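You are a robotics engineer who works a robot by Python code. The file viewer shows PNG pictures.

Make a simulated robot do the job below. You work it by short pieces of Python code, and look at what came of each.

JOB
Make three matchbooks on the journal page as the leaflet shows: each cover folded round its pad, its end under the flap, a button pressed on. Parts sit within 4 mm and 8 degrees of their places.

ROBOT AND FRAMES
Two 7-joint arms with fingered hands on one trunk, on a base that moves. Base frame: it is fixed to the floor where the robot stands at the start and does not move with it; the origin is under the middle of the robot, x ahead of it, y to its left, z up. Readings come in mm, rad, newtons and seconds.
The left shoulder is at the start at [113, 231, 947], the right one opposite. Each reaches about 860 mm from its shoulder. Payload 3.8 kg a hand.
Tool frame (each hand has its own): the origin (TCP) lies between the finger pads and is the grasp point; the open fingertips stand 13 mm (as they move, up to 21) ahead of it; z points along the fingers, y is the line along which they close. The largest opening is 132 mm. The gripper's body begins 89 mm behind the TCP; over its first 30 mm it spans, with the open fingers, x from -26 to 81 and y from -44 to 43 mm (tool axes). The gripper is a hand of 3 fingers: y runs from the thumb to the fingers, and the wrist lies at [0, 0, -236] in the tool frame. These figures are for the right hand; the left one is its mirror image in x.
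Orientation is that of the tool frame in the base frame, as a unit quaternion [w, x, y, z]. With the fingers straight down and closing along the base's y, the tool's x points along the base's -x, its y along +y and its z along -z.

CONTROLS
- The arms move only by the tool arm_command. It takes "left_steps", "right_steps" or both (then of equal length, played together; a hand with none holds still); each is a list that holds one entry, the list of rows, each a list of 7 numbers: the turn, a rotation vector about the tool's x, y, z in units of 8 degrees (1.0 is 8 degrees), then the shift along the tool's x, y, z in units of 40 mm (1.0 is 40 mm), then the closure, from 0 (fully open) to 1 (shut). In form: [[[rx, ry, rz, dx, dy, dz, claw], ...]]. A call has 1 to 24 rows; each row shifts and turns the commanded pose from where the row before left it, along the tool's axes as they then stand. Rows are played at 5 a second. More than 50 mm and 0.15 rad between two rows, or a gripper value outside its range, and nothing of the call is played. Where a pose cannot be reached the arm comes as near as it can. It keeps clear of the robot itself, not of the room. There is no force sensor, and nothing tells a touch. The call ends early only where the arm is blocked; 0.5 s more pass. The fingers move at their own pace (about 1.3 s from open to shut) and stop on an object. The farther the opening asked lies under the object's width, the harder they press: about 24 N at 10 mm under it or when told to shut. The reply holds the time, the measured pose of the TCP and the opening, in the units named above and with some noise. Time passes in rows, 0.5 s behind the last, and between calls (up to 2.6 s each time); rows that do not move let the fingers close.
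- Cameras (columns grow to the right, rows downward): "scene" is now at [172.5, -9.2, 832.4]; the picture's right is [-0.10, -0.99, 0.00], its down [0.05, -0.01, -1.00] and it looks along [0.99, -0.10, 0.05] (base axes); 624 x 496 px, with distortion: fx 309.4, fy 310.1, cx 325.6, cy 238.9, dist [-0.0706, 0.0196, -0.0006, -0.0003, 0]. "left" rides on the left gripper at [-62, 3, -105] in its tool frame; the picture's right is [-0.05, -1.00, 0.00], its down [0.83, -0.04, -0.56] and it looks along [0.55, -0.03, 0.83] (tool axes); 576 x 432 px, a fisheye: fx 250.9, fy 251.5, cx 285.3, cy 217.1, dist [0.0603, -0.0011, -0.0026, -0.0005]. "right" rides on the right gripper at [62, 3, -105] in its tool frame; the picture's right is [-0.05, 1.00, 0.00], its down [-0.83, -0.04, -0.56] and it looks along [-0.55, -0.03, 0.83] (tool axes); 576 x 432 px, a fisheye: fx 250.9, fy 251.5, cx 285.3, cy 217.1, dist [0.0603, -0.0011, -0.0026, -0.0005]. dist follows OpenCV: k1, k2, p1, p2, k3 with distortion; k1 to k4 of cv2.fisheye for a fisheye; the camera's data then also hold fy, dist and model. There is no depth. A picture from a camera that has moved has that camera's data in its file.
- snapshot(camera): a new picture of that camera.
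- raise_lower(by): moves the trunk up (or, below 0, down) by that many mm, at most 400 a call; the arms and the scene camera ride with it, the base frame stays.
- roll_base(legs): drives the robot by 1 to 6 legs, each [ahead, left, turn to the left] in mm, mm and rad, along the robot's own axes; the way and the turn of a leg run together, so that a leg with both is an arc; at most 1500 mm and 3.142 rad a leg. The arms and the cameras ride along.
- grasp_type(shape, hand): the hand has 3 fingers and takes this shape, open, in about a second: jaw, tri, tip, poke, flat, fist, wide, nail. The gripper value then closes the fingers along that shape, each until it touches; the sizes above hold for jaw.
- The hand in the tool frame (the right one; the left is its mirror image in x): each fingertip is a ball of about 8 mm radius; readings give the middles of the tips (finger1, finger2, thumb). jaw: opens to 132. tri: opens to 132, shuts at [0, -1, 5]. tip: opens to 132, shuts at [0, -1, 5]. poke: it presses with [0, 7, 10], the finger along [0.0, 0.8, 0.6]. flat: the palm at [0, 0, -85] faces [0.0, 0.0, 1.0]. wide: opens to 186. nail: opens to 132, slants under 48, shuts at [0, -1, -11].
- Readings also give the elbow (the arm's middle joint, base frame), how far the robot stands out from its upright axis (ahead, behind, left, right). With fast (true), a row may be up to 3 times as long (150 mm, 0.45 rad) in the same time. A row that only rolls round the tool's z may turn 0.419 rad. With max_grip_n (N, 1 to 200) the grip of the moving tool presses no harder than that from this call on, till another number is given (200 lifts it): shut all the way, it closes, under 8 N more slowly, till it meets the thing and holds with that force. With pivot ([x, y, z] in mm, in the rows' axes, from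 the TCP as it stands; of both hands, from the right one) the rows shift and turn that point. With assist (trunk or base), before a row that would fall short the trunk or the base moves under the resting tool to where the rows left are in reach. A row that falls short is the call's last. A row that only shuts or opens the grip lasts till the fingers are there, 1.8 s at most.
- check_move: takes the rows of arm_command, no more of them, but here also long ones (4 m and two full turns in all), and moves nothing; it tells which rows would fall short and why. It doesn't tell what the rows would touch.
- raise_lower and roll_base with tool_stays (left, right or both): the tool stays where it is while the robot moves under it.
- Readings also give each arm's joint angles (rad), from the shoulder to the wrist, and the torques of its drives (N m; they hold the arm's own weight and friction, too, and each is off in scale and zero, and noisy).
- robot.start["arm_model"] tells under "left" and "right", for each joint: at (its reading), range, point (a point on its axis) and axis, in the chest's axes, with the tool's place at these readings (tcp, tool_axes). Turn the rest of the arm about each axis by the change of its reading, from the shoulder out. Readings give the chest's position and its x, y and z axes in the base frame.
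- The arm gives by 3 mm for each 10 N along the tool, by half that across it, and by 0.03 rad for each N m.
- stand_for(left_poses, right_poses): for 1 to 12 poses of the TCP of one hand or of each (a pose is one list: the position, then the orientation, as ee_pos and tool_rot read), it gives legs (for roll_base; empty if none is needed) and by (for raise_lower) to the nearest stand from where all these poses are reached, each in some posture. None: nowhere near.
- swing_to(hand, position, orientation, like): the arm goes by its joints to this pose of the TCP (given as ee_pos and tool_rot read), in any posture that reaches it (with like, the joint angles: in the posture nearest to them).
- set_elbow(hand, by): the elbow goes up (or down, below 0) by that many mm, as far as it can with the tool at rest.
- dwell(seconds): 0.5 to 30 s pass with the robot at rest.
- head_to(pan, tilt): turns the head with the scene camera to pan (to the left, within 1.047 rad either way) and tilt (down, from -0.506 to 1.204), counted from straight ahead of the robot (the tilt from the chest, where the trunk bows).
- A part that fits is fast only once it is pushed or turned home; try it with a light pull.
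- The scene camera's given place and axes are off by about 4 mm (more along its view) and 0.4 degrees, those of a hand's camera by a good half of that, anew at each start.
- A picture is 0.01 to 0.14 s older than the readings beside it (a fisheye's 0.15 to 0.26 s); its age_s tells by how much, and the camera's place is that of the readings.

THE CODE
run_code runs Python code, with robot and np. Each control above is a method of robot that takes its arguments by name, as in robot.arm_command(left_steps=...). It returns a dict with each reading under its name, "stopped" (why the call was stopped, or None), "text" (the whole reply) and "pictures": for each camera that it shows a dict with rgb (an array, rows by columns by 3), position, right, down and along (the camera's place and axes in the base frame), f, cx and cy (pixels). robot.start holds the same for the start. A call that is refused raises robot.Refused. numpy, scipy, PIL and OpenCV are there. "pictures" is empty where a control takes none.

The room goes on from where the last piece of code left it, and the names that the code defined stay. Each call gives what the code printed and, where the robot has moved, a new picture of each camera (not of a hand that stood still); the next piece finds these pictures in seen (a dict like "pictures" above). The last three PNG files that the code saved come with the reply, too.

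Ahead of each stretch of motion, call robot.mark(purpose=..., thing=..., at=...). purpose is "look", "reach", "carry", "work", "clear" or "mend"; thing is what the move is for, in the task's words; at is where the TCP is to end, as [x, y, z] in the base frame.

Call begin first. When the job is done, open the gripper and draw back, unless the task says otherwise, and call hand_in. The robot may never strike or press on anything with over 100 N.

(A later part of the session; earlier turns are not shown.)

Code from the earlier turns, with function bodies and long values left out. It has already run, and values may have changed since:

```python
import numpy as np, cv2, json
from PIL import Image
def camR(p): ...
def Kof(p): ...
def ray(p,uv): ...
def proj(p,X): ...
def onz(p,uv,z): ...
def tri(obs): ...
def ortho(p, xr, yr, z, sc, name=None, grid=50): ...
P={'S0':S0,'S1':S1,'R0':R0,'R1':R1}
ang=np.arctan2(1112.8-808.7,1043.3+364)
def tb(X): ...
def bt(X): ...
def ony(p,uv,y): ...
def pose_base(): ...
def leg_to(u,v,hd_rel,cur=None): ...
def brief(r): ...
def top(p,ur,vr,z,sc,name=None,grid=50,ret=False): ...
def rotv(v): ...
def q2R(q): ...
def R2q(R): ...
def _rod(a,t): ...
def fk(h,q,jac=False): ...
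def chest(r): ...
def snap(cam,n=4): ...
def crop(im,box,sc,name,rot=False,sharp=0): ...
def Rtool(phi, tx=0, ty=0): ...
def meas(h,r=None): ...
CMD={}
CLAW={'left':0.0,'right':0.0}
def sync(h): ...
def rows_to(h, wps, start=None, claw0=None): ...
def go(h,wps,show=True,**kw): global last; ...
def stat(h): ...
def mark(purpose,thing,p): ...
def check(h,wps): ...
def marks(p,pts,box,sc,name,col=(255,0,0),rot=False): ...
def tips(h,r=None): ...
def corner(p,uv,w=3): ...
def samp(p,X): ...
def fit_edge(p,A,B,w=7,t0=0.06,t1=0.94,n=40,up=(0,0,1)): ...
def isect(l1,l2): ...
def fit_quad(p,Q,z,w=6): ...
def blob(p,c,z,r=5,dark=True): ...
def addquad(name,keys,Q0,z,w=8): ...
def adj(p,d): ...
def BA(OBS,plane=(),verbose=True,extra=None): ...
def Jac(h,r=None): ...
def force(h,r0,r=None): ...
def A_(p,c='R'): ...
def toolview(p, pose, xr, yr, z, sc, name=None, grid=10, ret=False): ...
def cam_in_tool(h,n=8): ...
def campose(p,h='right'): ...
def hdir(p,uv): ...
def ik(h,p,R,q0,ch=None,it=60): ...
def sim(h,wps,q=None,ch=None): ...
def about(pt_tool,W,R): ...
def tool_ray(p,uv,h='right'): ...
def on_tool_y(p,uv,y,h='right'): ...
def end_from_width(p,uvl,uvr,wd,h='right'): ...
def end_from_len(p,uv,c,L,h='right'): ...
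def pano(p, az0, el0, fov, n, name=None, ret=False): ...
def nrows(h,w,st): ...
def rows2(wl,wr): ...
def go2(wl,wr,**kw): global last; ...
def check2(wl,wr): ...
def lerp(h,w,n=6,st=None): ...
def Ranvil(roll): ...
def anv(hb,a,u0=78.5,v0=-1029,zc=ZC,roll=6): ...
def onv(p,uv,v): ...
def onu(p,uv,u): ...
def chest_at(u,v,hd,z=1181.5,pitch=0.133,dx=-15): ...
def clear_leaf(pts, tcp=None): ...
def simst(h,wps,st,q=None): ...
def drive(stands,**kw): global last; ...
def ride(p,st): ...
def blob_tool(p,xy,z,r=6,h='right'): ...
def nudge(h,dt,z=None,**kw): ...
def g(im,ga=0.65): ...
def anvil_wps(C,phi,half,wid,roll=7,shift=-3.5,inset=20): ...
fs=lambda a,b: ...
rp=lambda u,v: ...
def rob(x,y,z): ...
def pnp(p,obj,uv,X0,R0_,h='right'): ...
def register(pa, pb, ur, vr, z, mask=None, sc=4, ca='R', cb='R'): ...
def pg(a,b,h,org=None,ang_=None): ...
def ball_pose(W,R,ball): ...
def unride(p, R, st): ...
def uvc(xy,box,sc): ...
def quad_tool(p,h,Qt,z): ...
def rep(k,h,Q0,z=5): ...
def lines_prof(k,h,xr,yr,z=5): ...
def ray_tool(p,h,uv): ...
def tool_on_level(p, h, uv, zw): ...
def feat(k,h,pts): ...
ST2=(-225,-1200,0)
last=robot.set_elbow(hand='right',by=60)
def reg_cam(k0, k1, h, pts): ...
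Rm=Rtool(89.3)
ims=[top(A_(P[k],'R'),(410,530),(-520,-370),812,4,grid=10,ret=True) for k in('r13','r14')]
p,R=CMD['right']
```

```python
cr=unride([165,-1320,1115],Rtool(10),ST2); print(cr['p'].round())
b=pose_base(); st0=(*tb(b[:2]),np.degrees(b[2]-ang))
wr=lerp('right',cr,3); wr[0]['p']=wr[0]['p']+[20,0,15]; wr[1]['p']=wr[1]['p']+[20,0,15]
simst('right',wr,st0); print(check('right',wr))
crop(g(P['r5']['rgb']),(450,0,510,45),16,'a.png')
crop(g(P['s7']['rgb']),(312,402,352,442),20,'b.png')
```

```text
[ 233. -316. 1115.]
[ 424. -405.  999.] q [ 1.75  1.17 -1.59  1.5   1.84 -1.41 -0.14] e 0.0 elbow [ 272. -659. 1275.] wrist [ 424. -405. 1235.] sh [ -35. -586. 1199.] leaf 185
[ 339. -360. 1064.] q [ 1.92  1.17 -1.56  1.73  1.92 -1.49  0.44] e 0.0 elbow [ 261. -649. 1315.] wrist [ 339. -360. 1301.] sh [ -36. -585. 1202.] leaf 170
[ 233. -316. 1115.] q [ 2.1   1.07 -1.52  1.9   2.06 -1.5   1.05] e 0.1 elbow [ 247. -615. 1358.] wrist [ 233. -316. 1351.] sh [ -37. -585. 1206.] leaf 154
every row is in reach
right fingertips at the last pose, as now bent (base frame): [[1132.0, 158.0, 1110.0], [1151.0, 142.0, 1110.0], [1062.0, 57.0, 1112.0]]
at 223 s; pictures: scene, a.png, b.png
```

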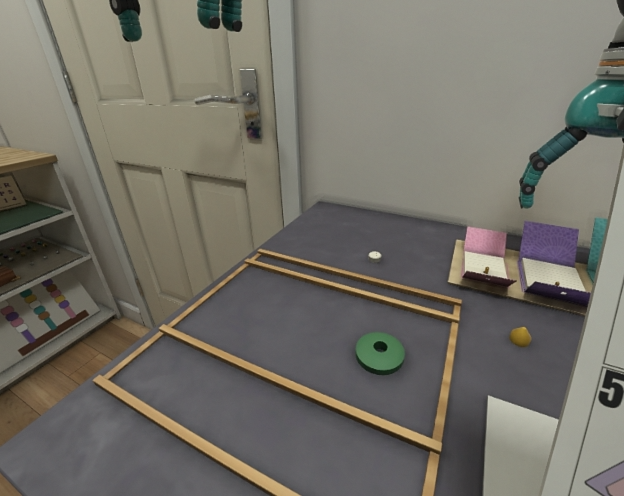

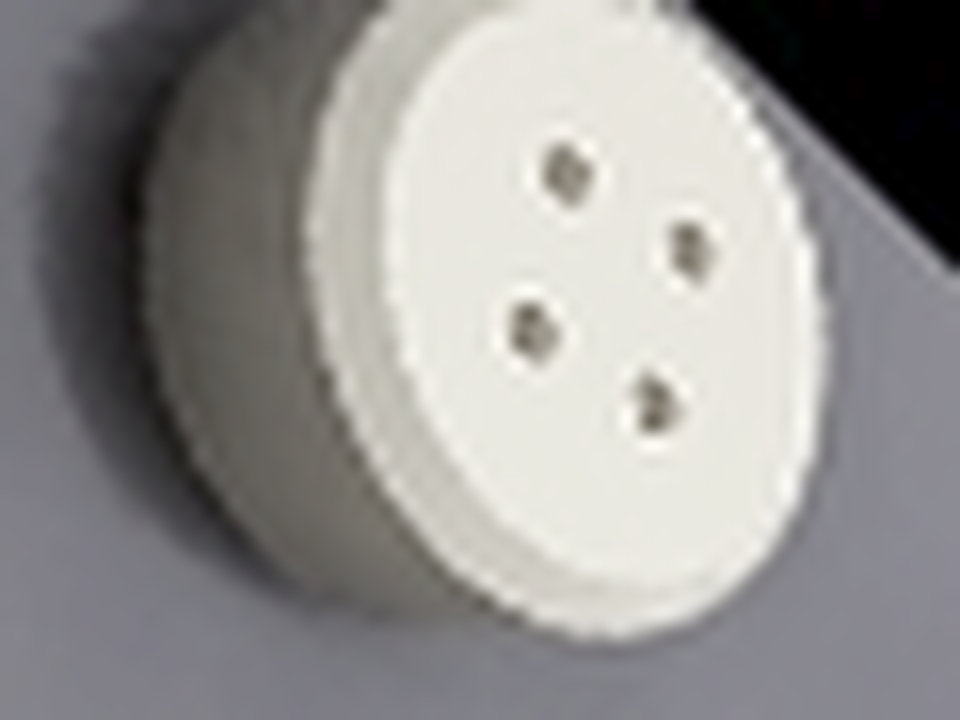

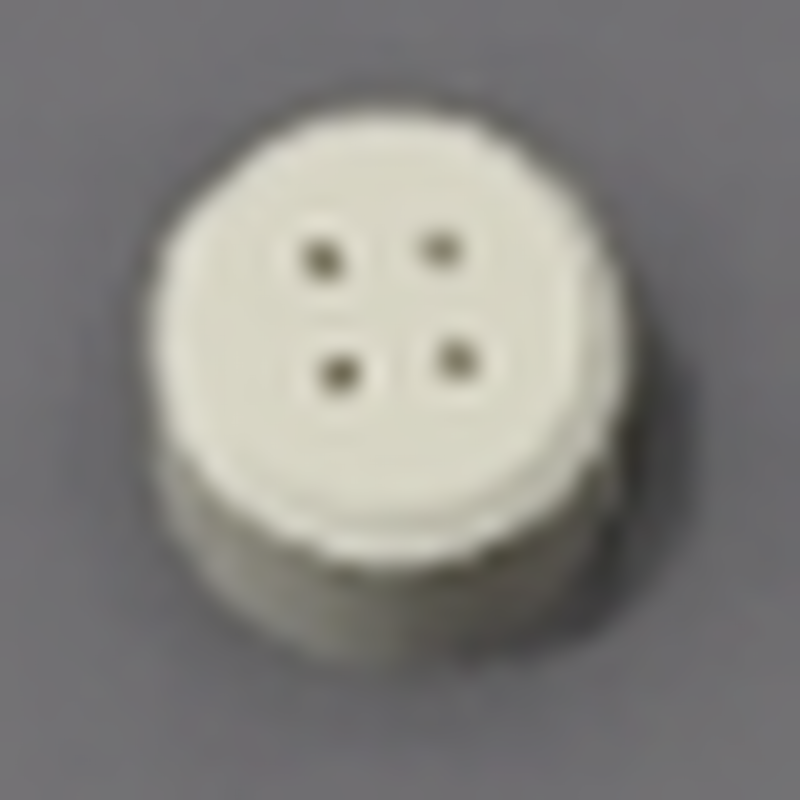

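```python
mark('reach','large pad and button',[292,-1092,1115])
go('right',wr,show=False)
drive([(-235,-520,0),ST2])
P['l22']=snap('left'); P['r17']=snap('right'); P['s13']=snap('scene')
top(A_(P['l22'],'L'),(190,400),(-1200,-980),808.5,4,'a.png',grid=20)
Image.fromarray(g(P['r17']['rgb'])).resize((1152,864),Image.LANCZOS).save('b.png')
```

```text
t 233.2 stopped None base uv [ -226.1 -1190.5] hd -0.2 chest z 1181.8 out [573.0, 280.0, 395.0, 463.0]
  left tcp [  296.3 -1085.2  1115.3] open 104.0 jaw q [1.932, 0.805, -1.374, 1.293, 1.881, -1.689, -1.227] elbow [  95. -867. 1307.]
  right tcp [  163.7 -1317.5  1115.2] open 105.1 jaw q [2.1, 1.082, -1.517, 1.906, 2.061, -1.51, 1.051] elbow [   39. -1587.  1358.]
at 233 s; pictures: scene, right, left, a.png, b.png
```

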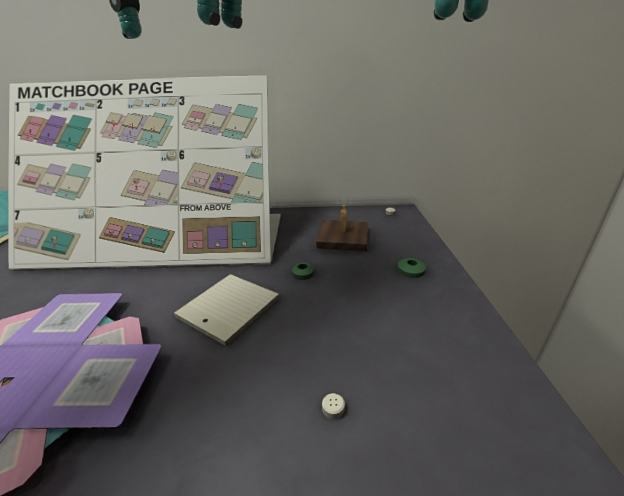

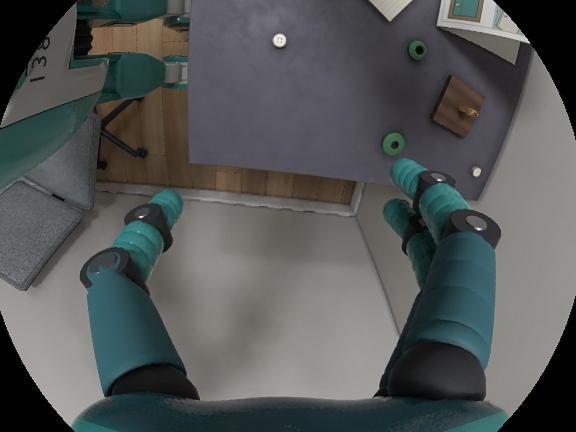

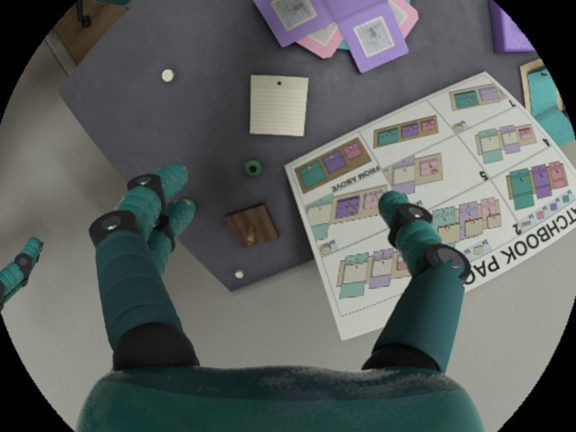

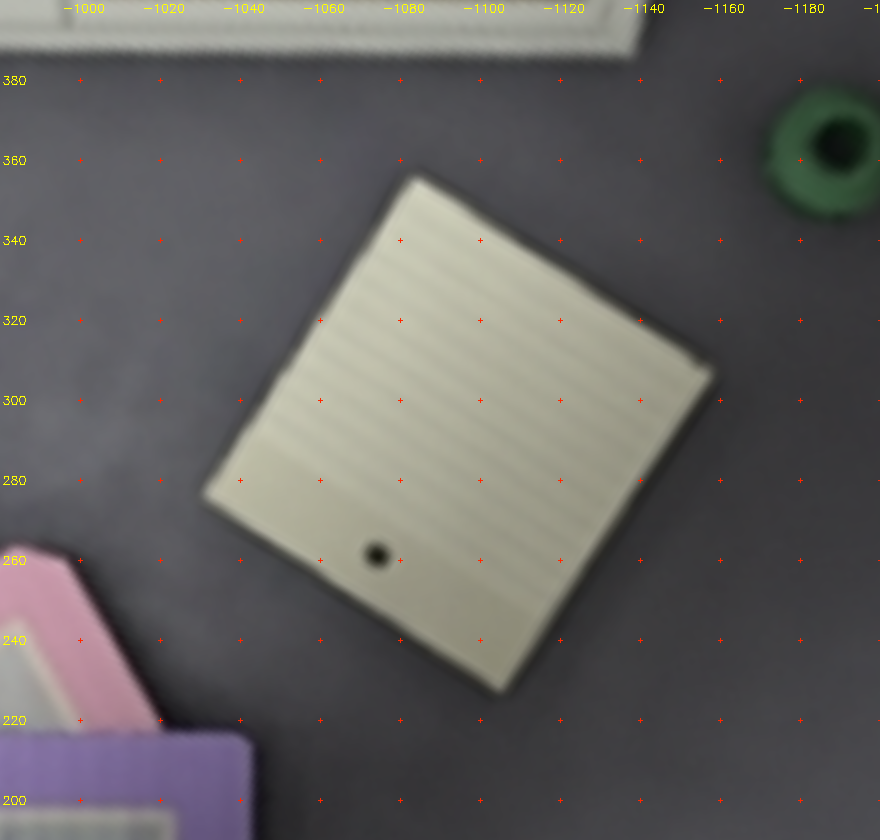

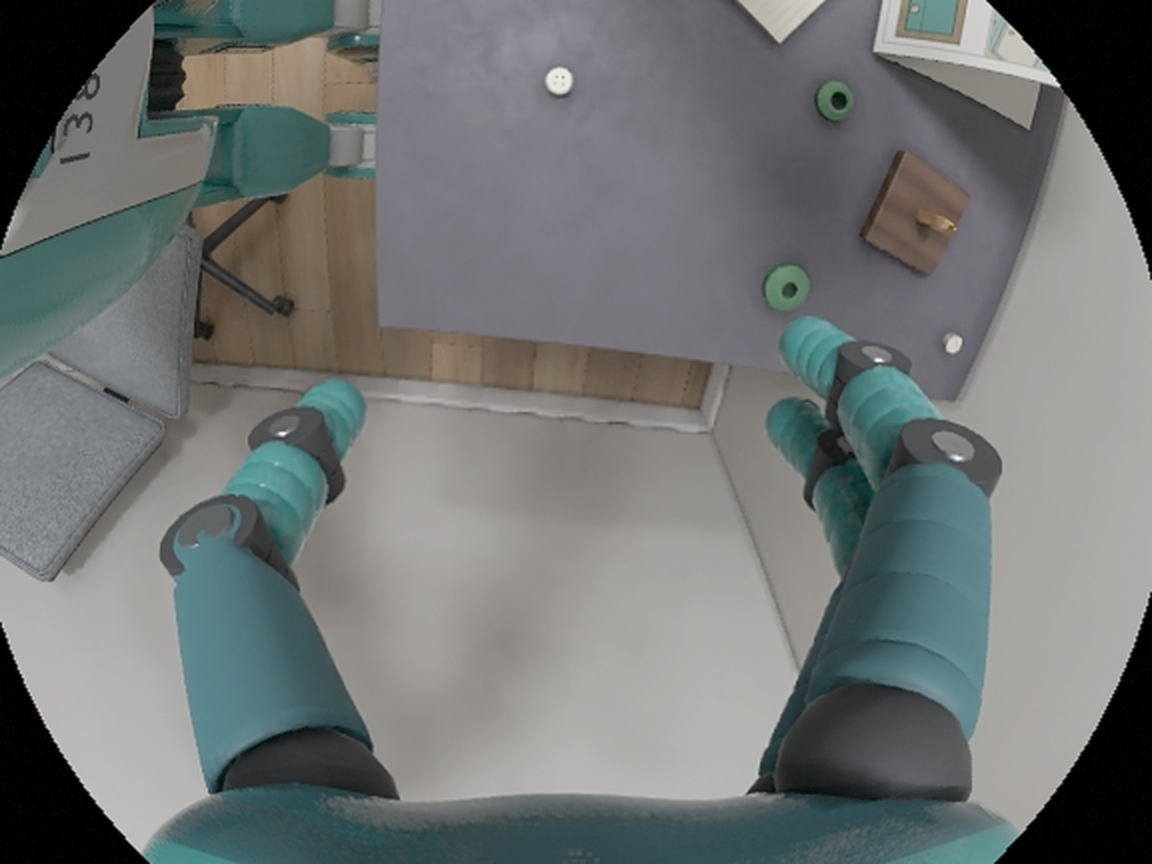

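```python
B2=blob(A_(P['r17'],'R'),tb(onz(A_(P['r17'],'R'),np.array([279.3,40.3]),810)),810,16); print(B2, tb(onz(A_(P['s13'],'S'),np.array([333.5,403.5]),810)))
last=robot.grasp_type(shape='nail',hand='right'); CLAW['right']=0
gL=np.array([291.4,-1094.5])
mark('reach','large pad and button',np.r_[gL,814])
wl=[dict(p=np.r_[gL,865],R=Rtool(-123.6),c=1-108/132)]
wr=[dict(p=np.r_[B2[:2],845],R=Rtool(10),c=1-33/132)]
print(check2(wl,wr))
go2(wl,wr)
P['l23']=snap('left'); P['r18']=snap('right'); P['s14']=snap('scene')
cp=campose(P['l23'],'left'); toolview(A_(P['l23'],'L'),cp,(-70,70),(-80,80),cp[0][2]-808.5,6,'a.png',grid=10)
cp=campose(P['r18'],'right'); toolview(A_(P['r18'],'R'),cp,(-40,40),(-50,50),cp[0][2]-810,10,'b.png',grid=5)
Image.fromarray(g(P['r18']['rgb'])).resize((1152,864),Image.LANCZOS).save('c.png')
```

```text
[  143.643 -1217.505   810.   ] [  142.063 -1216.53    810.   ]
7 rows
every row is in reach
left fingertips at the last pose, as now bent (base frame): [[1291.0, -694.0, 859.0], [1314.0, -703.0, 859.0], [1347.0, -586.0, 861.0]]
right fingertips at the last pose, as now bent (base frame): [[1269.0, -756.0, 841.0], [1278.0, -779.0, 841.0], [1135.0, -824.0, 842.0]]
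t 236.1 left tcp [  290.9 -1092.8   863.7] err [-0.5  1.7 -1.3] roterr [ 0.3  0.  -0. ] open 107.8 tips [[-12.3, 60.7, 6.0], [12.0, 61.3, 5.7], [0.2, -62.9, 4.7]] 
   q [1.578, 0.688, -1.539, 1.381, 1.618, -1.285, -1.145] tau [15.97, 5.45, 6.44, -0.56, -0.02, 0.07, -0.05] elbow [ 117. -865. 1184.] chest [ -240. -1192.  1182.]
t 236.1 right tcp [  143.9 -1215.7   845.5] err [0.2 1.8 0.5] roterr [-0.2 -0.1  0.1] open 44.6 tips [[11.8, 25.8, -10.9], [-12.2, 25.5, -10.5], [-0.1, -29.5, -12.3]] 
   q [1.744, 0.595, -1.77, 1.857, 1.548, -1.087, 1.422] tau [14.51, 4.01, 6.18, 1.51, -0.26, 0.04, 0.12] elbow [  120. -1480.  1220.] chest [ -240. -1192.  1182.]
at 236 s; pictures: scene, right, left, a.png, b.png, c.png
```

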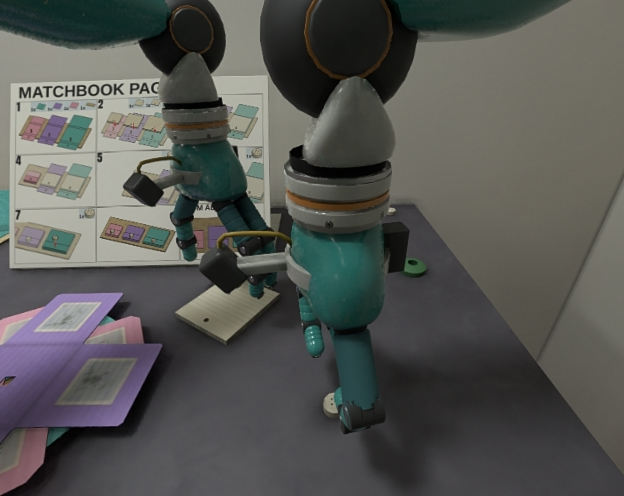

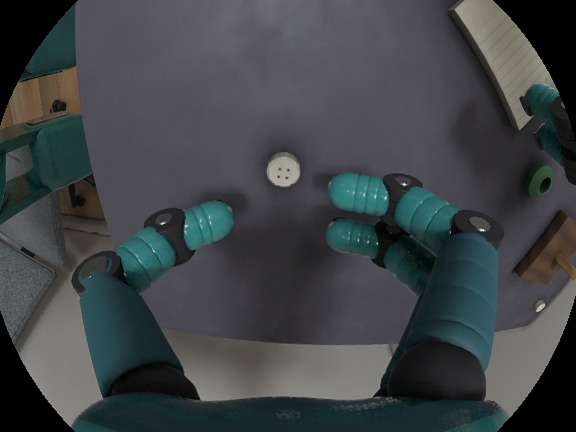

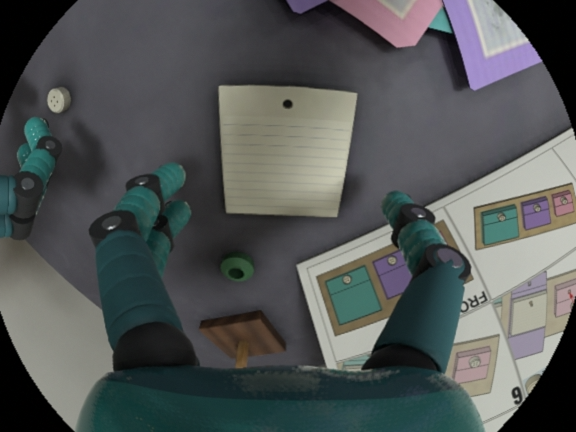

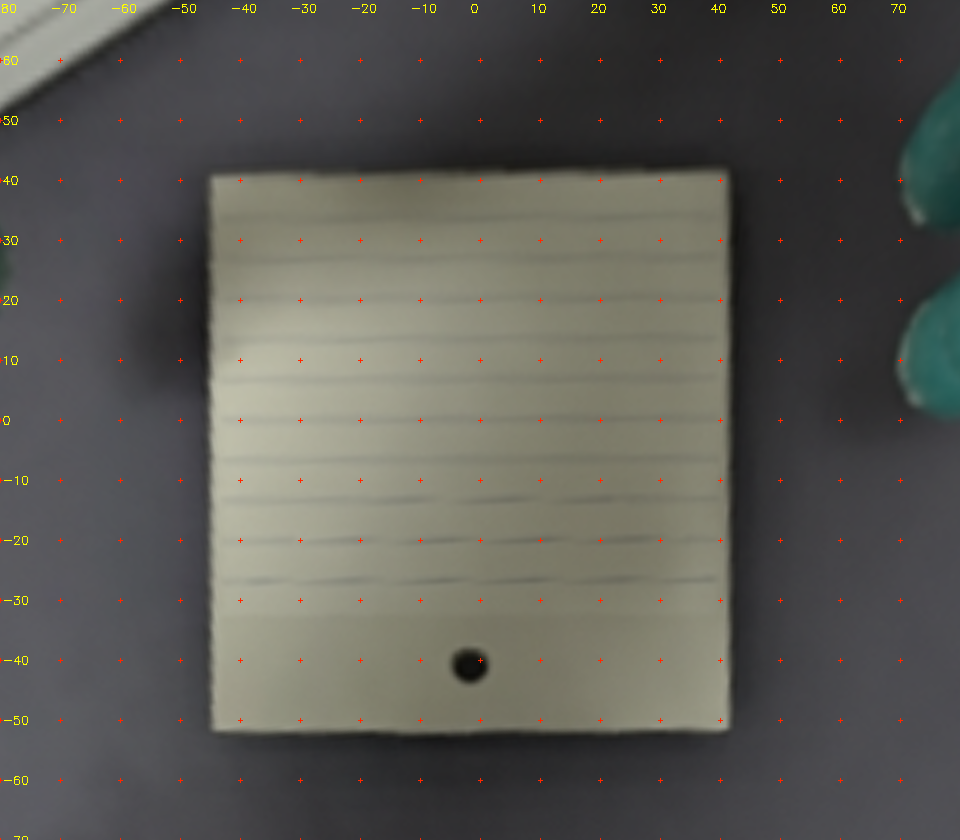

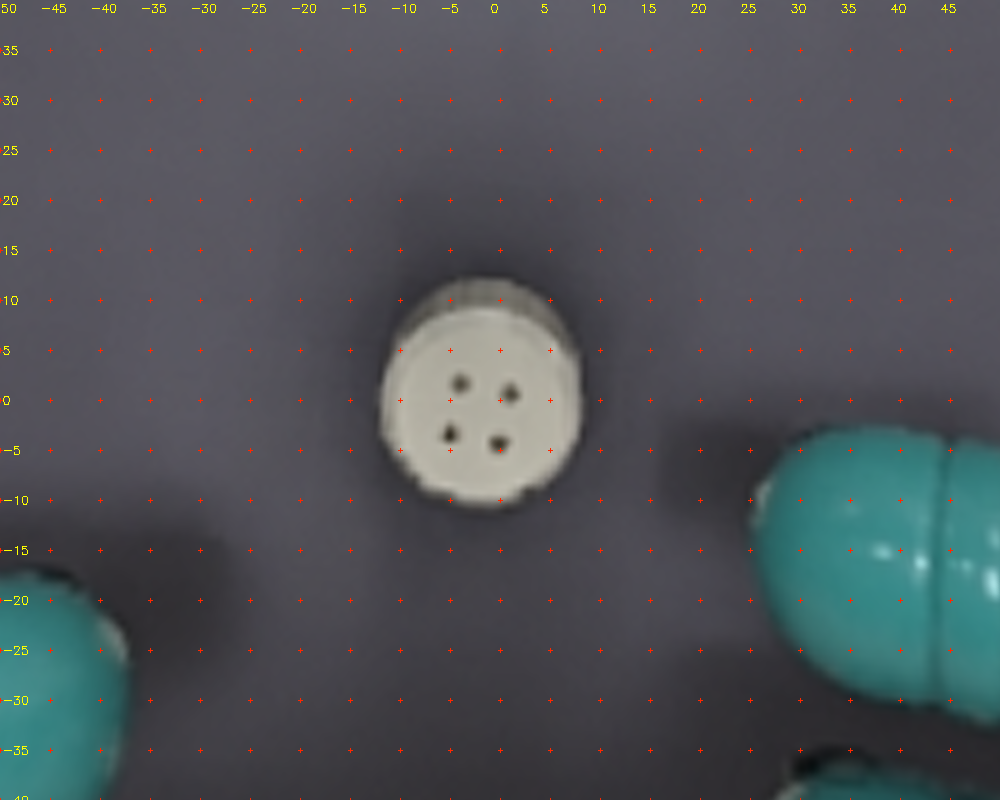

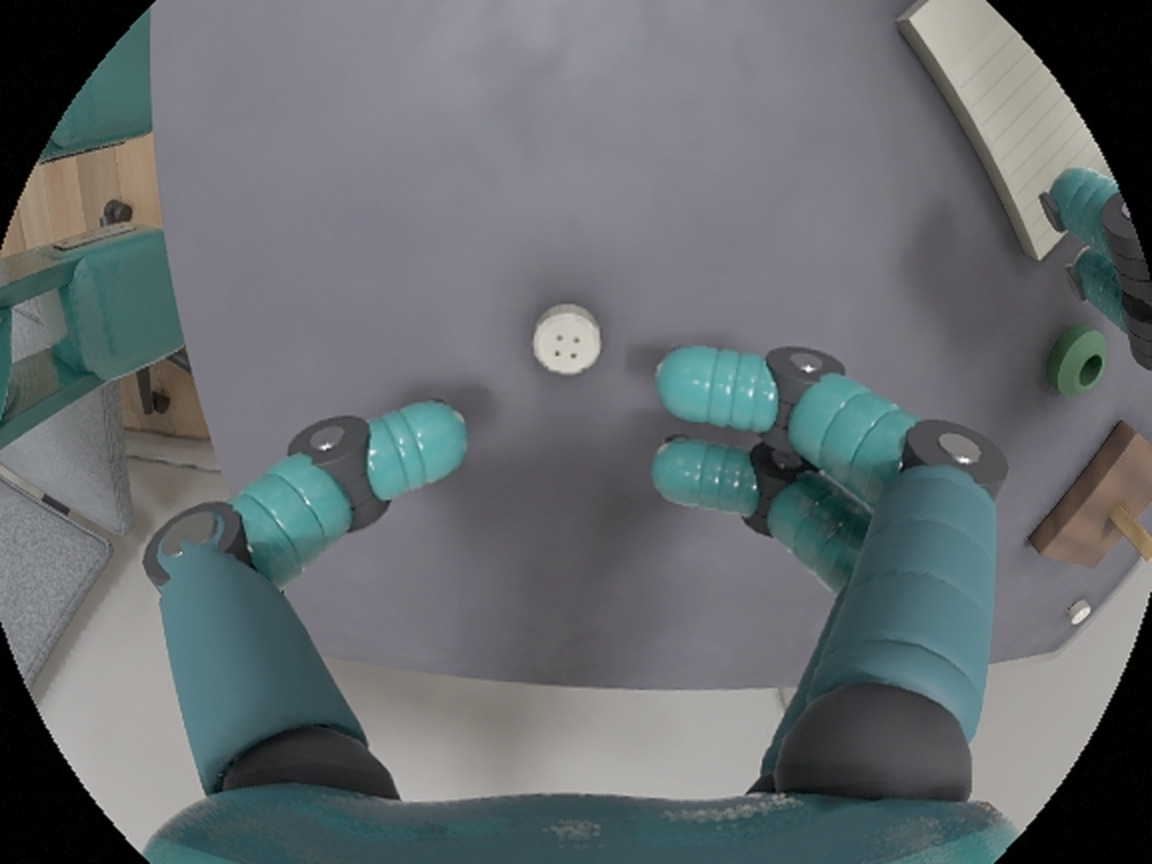

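```python
wl=nudge('left',(-4,0),823); wr=nudge('right',(-0.8,-3),809)
go2([dict(wl,n=2)],[dict(wr,n=2)]); r_free=last
go2([dict(p=np.r_[wl['p'][:2],813.3],n=2)],[dict(p=np.r_[wr['p'][:2],799.5],n=2)])
print(force('left',r_free),force('right',r_free)); print(tips('left'),tips('right'))
P['l24']=snap('left'); P['r19']=snap('right'); P['s15']=snap('scene')
cp=campose(P['l24'],'left'); toolview(A_(P['l24'],'L'),cp,(-70,70),(-80,80),5,6,'a.png',grid=10)
cp=campose(P['r19'],'right'); toolview(A_(P['r19'],'R'),cp,(-40,40),(-50,50),-10.5,10,'b.png',grid=5)
crop(g(P['s15']['rgb']),(280,330,400,470),7,'c.png')
```

```text
t 237.1 left tcp [  287.8 -1088.2   822.9] err [-0.2  4.  -0.1] roterr [0.3 0.  0.1] open 107.8 tips [[-12.3, 60.7, 6.0], [12.0, 61.3, 5.7], [0.2, -62.9, 4.7]] 
   q [1.508, 0.656, -1.557, 1.344, 1.566, -1.229, -1.152] tau [15.6, 4.53, 6.4, -0.7, 0.04, 0.1, -0.16] elbow [ 112. -870. 1161.] chest [ -241. -1192.  1182.]
t 237.1 right tcp [  140.  -1217.2   809.7] err [-0.9  1.6  0.7] roterr [-0.2 -0.2  0.2] open 34.3 tips [[12.1, 24.1, -10.6], [-12.1, 24.1, -11.7], [0.3, -26.2, -12.4]] 
   q [1.679, 0.559, -1.803, 1.82, 1.475, -1.054, 1.438] tau [14.45, 3.75, 5.96, 1.54, -0.21, 0.08, 0.08] elbow [  122. -1474.  1195.] chest [ -241. -1192.  1182.]
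t 237.8 left tcp [  287.4 -1090.5   813.6] err [-0.7  1.8  0.3] roterr [ 0.2  0.1 -0. ] open 107.8 tips [[-12.1, 62.1, 5.3], [12.2, 61.3, 5.0], [0.2, -62.9, 4.7]] 
   q [1.494, 0.644, -1.559, 1.33, 1.559, -1.216, -1.157] tau [14.98, 4.34, 6.32, -0.64, 0.1, 0.19, -0.05] elbow [ 112. -871. 1153.] chest [ -241. -1192.  1182.]
t 237.8 right tcp [  140.7 -1217.7   801. ] err [-0.1  1.1  1.5] roterr [-0.2 -0.1  0.1] open 33.4 tips [[12.1, 24.1, -10.6], [-12.2, 25.4, -10.5], [-1.0, -26.3, -11.9]] 
   q [1.66, 0.548, -1.812, 1.805, 1.459, -1.045, 1.44] tau [14.82, 3.14, 6.43, 1.66, -0.26, 0.07, 0.12] elbow [  121. -1471.  1187.] chest [ -241. -1192.  1182.]
[-0.013  0.43   0.987] [ 0.015 -0.163 -1.212]
[[  242.889 -1135.491   808.229]
 [  263.567 -1148.281   808.474]
 [  322.347 -1038.216   809.   ]] [[  162.28  -1201.51    811.56 ]
 [  167.812 -1225.208   811.568]
 [  114.948 -1223.22    812.889]]
at 238 s; pictures: scene, right, left, a.png, b.png, c.png
```

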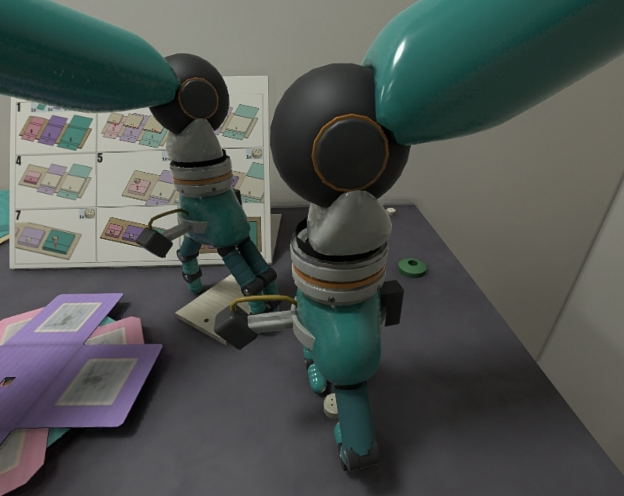

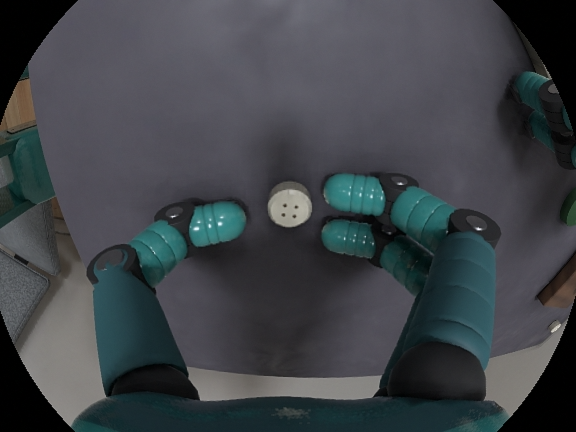

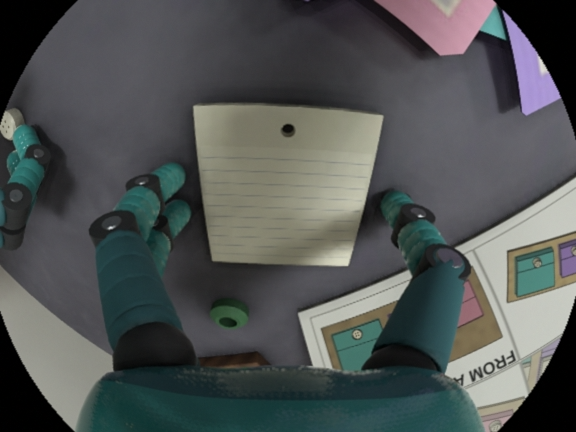

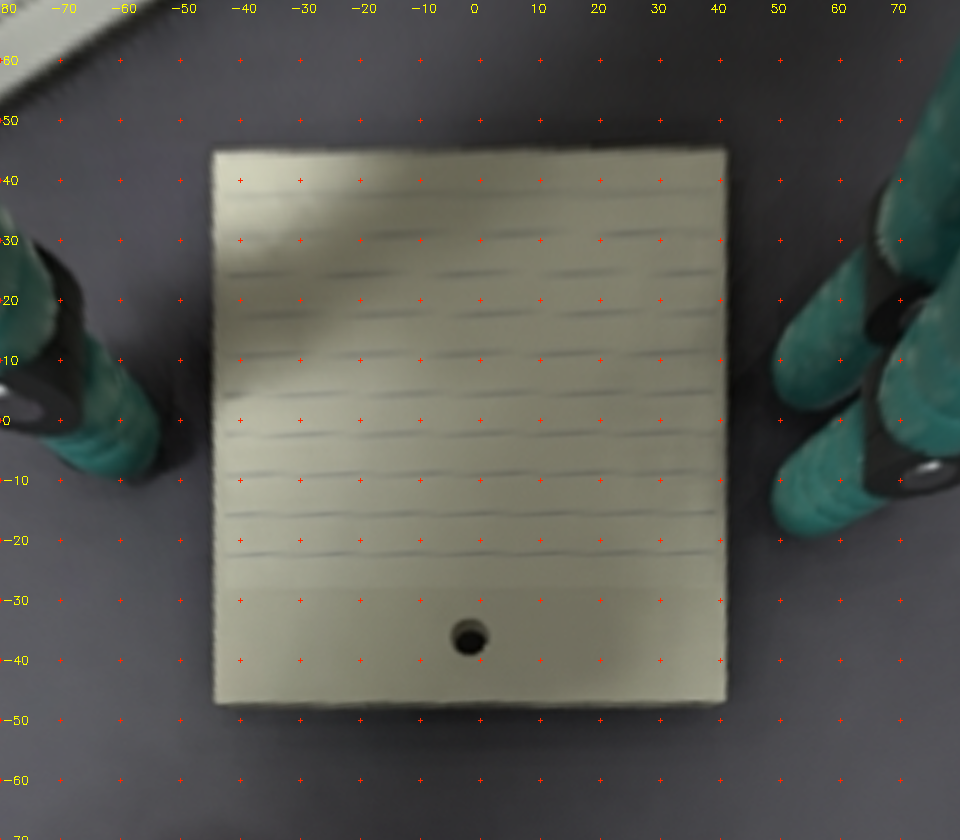

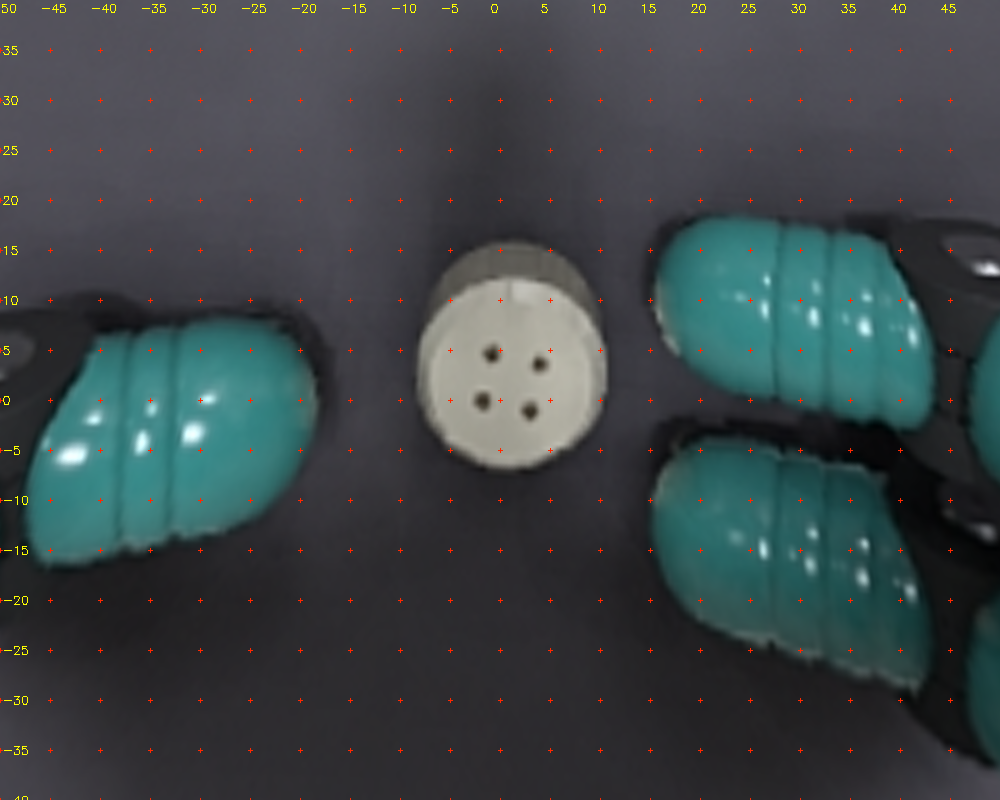

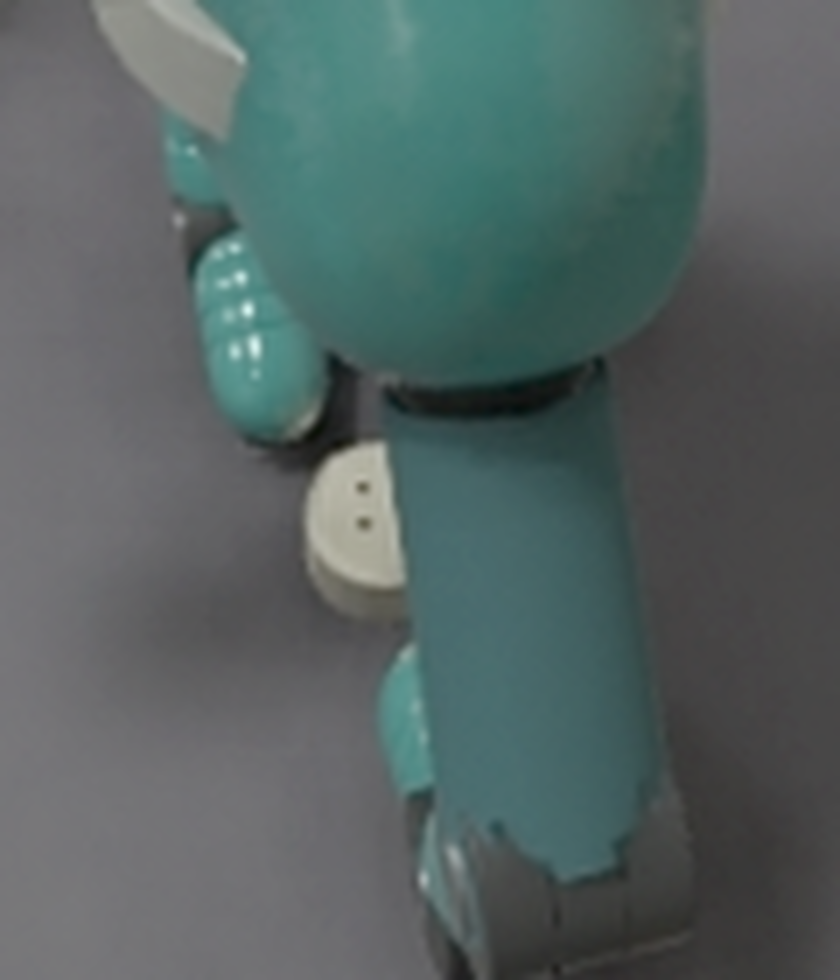

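```python
go2([nudge('left',(0,0),812.3,n=1)],[nudge('right',(0.7,0),796.3,n=1)])
print(force('left',r_free),force('right',r_free)); print(tips('left'),tips('right'))
P['r20']=snap('right'); P['l25']=snap('left')
cp=campose(P['r20'],'right'); toolview(A_(P['r20'],'R'),cp,(-40,40),(-50,50),-10.5,10,'b.png',grid=5)
print(lines_prof('l24','left',(-26,41),(-35,-2)).round(2));print(lines_prof('l25','left',(-26,41),(-35,-2)).round(2))
```

```text
t 238.3 left tcp [  287.4 -1090.7   813.3] err [-0.7  1.6  1. ] roterr [-0.2  0.1  0.1] open 107.8 tips [[-12.1, 62.1, 5.3], [12.2, 61.3, 5.0], [0.2, -62.9, 4.7]] 
   q [1.492, 0.644, -1.557, 1.326, 1.56, -1.216, -1.162] tau [14.19, 4.47, 5.81, -0.11, 0.11, 0.13, -0.1] elbow [ 115. -872. 1154.] chest [ -241. -1192.  1181.]
t 238.3 right tcp [  140.5 -1217.5   797.2] err [-0.2  0.6  0.9] roterr [-0.2 -0.1  0.1] open 33.6 tips [[12.1, 24.1, -10.6], [-12.2, 25.4, -10.5], [-1.0, -26.3, -11.9]] 
   q [1.655, 0.545, -1.813, 1.801, 1.454, -1.042, 1.44] tau [14.43, 3.3, 6.04, 1.14, -0.28, 0.13, 0.04] elbow [  122. -1472.  1186.] chest [ -241. -1192.  1181.]
[0.423 0.351 2.322] [-0.489 -0.332  0.529]
[[  243.031 -1135.828   808.235]
 [  263.734 -1148.576   808.55 ]
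 [  322.297 -1038.394   808.353]] [[  162.106 -1201.37    807.76 ]
 [  167.638 -1225.068   807.768]
 [  114.774 -1223.08    809.089]]
[-22.31 -15.68  -9.01  -2.37   4.3   11.    17.62  24.31  31.05  37.61]
[-22.15 -15.46  -8.75  -2.03   4.68  11.37  18.05  24.76  31.53  38.09]
at 238 s; pictures: scene, b.png
```

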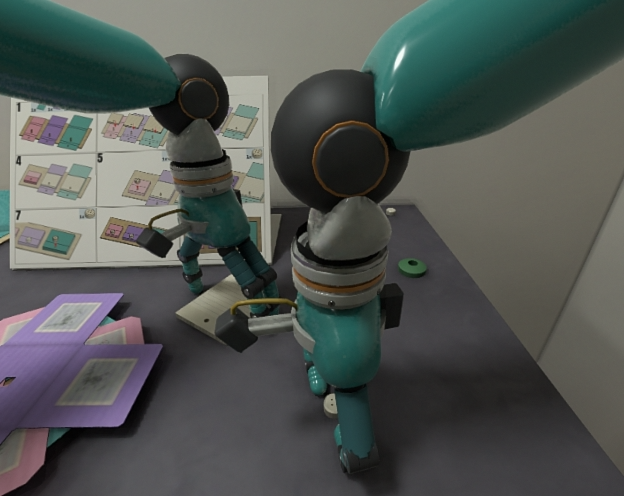

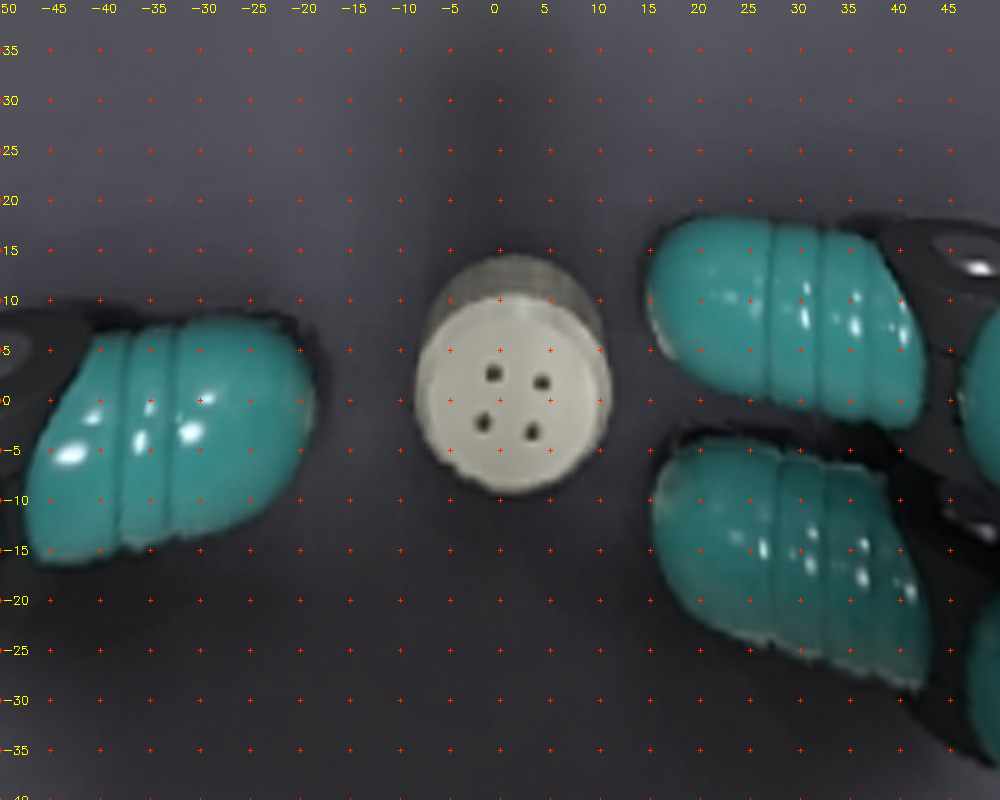

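```python
mark('work','grip large pad and button',CMD['left'][0])
go2([dict(n=1),dict(c=1-77/132,n=1),dict(n=1)],[nudge('right',(0,0),795.3,n=1),dict(c=1.0,n=1),dict(n=1)],max_grip_n=6)
P['r21']=snap('right',3); P['l26']=snap('left',3)
mark('carry','large pad and button',CMD['left'][0]+[0,0,30])
go2([nudge('left',(0,0),819,n=1),nudge('left',(0,0),827,n=1),nudge('left',(0,0),843,n=2)],[nudge('right',(0,0),802,n=1),nudge('right',(0,0),810,n=1),nudge('right',(0,0),826,n=2)])
P['r22']=snap('right'); P['l27']=snap('left'); P['s16']=snap('scene')
im=[toolview(A_(P[k],'R'),campose(P[k],'right'),(-30,30),(-30,30),-10.5,10,grid=5,ret=True) for k in('r21','r22')]
Image.fromarray(np.hstack(im)).save('a.png')
for k in('l25','l26','l27'): print(k,lines_prof(k,'left',(-26,41),(-35,-2)).round(2),lines_prof(k,'left',(-26,41),(-2,30)).round(2)[[0,-1]])
crop(g(P['s16']['rgb']),(280,310,400,450),7,'c.png')
```

```text
t 239.3 left tcp [  287.5 -1091.    813.3] err [-0.5  1.2  1. ] roterr [-0.3  0.1  0.1] open 86.6 tips [[-11.6, 51.0, 5.3], [12.1, 51.5, 5.0], [0.1, -55.4, 4.1]] 
   q [1.492, 0.644, -1.557, 1.328, 1.56, -1.216, -1.161] tau [13.55, 5.66, 4.77, -0.73, -0.41, -0.17, -0.09] elbow [ 115. -872. 1154.] chest [ -241. -1192.  1181.]
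t 239.3 right tcp [  140.6 -1217.3   796.2] err [-0.2  0.8  0.9] roterr [-0.2  0.   0.1] open 17.2 tips [[11.9, 14.3, -10.7], [-12.0, 14.0, -10.7], [-0.1, -18.2, -13.0]] 
   q [1.653, 0.543, -1.813, 1.799, 1.454, -1.042, 1.438] tau [14.52, 3.29, 5.63, 1.62, -0.37, -0.01, 0.16] elbow [  121. -1476.  1188.] chest [ -241. -1192.  1181.]
t 240.5 left tcp [  288.3 -1090.7   841.3] err [ 0.3  1.6 -1.7] roterr [ 0.1 -0.  -0. ] open 82.2 tips [[-11.5, 48.1, 5.1], [11.7, 48.4, 5.2], [0.1, -55.4, 4.1]] 
   q [1.529, 0.677, -1.534, 1.374, 1.578, -1.262, -1.143] tau [16.85, 5.68, 7.37, -0.98, 0.12, -0.03, -0.11] elbow [ 113. -869. 1168.] chest [ -241. -1192.  1181.]
t 240.5 right tcp [  139.5 -1216.8   827. ] err [-1.2  1.3  1. ] roterr [-0.2 -0.2  0.2] open 10.1 tips [[11.6, 10.8, -10.5], [-11.6, 11.5, -10.7], [0.7, -16.5, -12.4]] 
   q [1.709, 0.576, -1.791, 1.843, 1.506, -1.066, 1.436] tau [15.05, 3.75, 6.54, 1.37, -0.09, -0.09, 0.03] elbow [  122. -1474.  1209.] chest [ -241. -1192.  1181.]
l25 [-22.15 -15.46  -8.75  -2.03   4.68  11.37  18.05  24.76  31.53  38.09] [-22.03  38.37]
l26 [-22.77 -16.06  -9.39  -2.67   3.97  10.7   17.32  24.07  30.69  37.37] [-22.67  37.52]
l27 [-22.76 -16.06  -9.38  -2.66   3.99  10.73  17.35  24.1   30.8   37.41] [-22.64  37.62]
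at 240 s; pictures: scene, right, left, a.png, c.png
```

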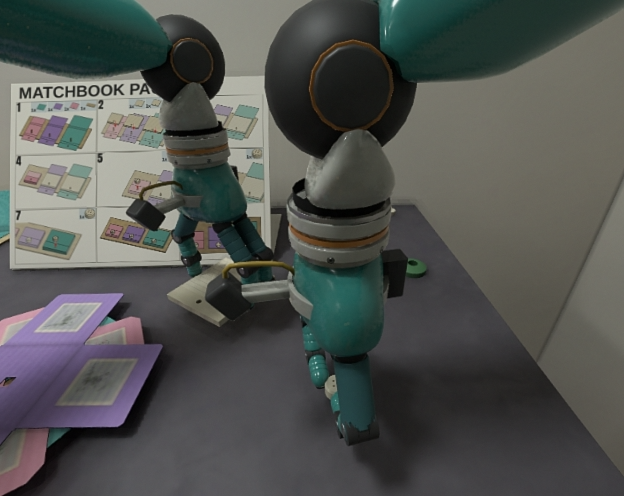

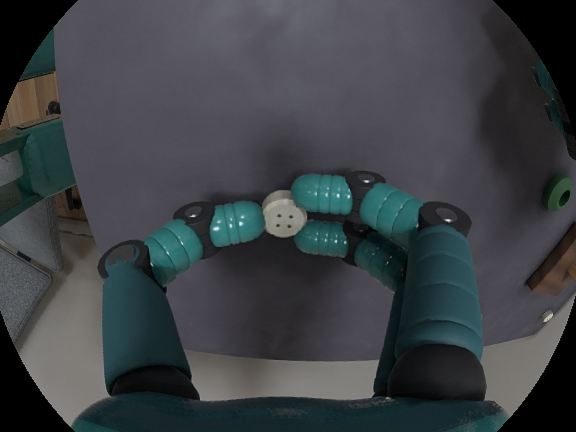

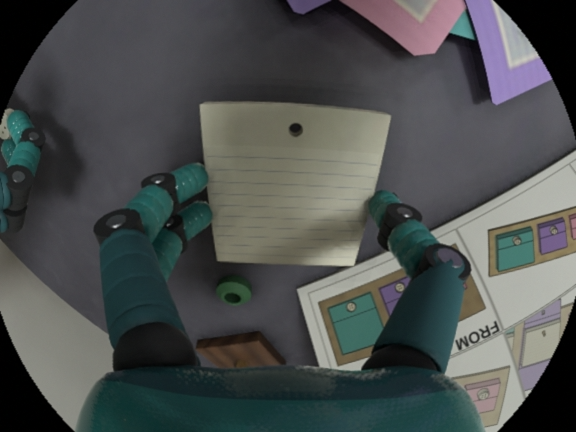

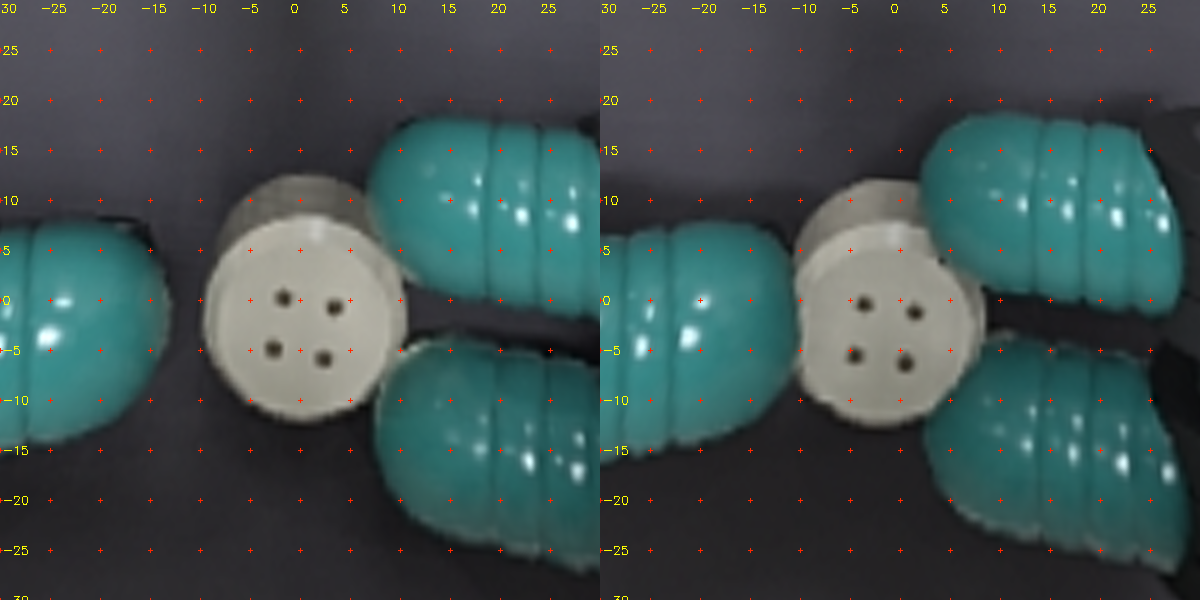

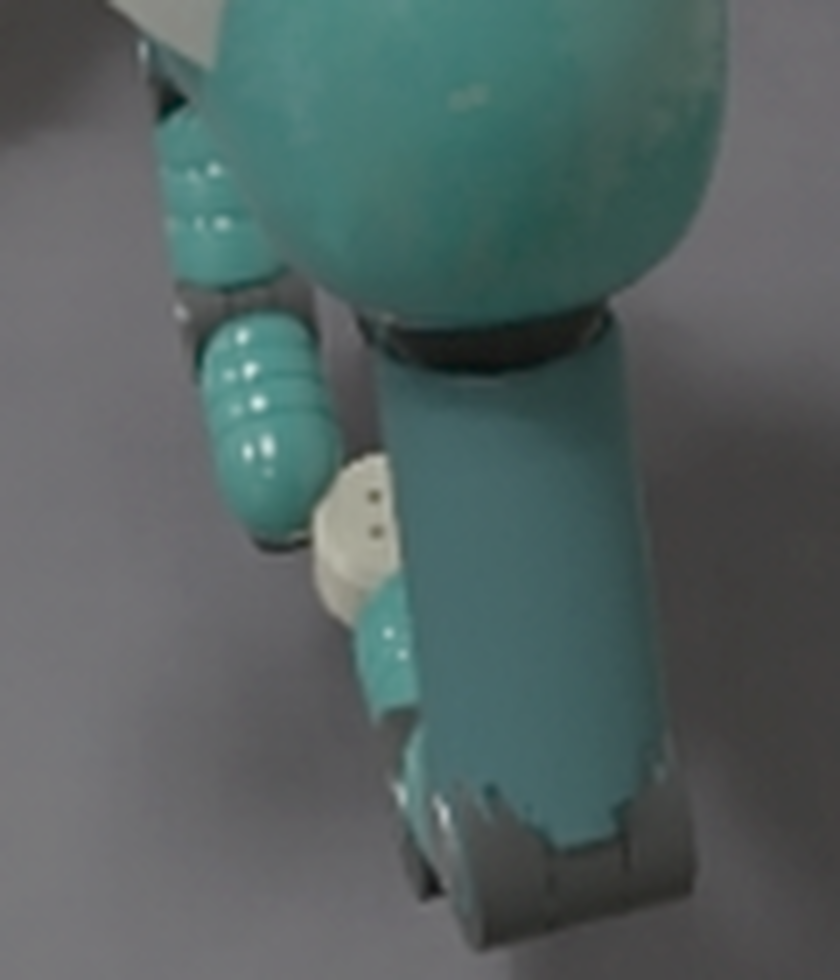

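```python
crop(g(P['r17']['rgb'],0.5),(0,0,200,200),5,'a.png')
crop(g(P['r18']['rgb'],0.5),(0,0,120,240),4,'b.png')
bu=tb(pose_base()[:2]); print(bu)
pc=A_(P['r17'],'R'); print(tb(pc['position']))
for nm,uv in dict(torso_corner=(108,62),torso_low=(104,90),notch=(70,68),bellows=(92,40),thigh_top=(118,75),knee=(165,72)).items():
    print(nm,[(tb(onz(pc,np.array(uv,float),z))-np.r_[bu,0]).round(0).tolist() for z in(950,900,850,801,700,500,400)])
```

```text
[ -226.281 -1190.156]
[  156.555 -1257.953  1218.597]
torso_corner [[185.0, -62.0, 950.0], [148.0, -60.0, 900.0], [111.0, -59.0, 850.0], [75.0, -58.0, 801.0], [1.0, -56.0, 700.0], [-146.0, -51.0, 500.0], [-220.0, -49.0, 400.0]]
torso_low [[176.0, -93.0, 950.0], [138.0, -98.0, 900.0], [99.0, -103.0, 850.0], [62.0, -107.0, 801.0], [-16.0, -117.0, 700.0], [-170.0, -136.0, 500.0], [-247.0, -145.0, 400.0]]
notch [[125.0, -62.0, 950.0], [77.0, -61.0, 900.0], [29.0, -59.0, 850.0], [-18.0, -58.0, 801.0], [-114.0, -56.0, 700.0], [-306.0, -51.0, 500.0], [-402.0, -49.0, 400.0]]
bellows [[163.0, -34.0, 950.0], [122.0, -27.0, 900.0], [81.0, -21.0, 850.0], [41.0, -15.0, 801.0], [-41.0, -2.0, 700.0], [-205.0, 24.0, 500.0], [-287.0, 37.0, 400.0]]
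thigh_top [[198.0, -77.0, 950.0], [164.0, -79.0, 900.0], [129.0, -81.0, 850.0], [95.0, -83.0, 801.0], [26.0, -87.0, 700.0], [-112.0, -94.0, 500.0], [-181.0, -97.0, 400.0]]
knee [[258.0, -77.0, 950.0], [234.0, -79.0, 900.0], [211.0, -81.0, 850.0], [188.0, -83.0, 801.0], [141.0, -86.0, 700.0], [48.0, -93.0, 500.0], [1.0, -97.0, 400.0]]
at 240 s; pictures: a.png, b.png
```

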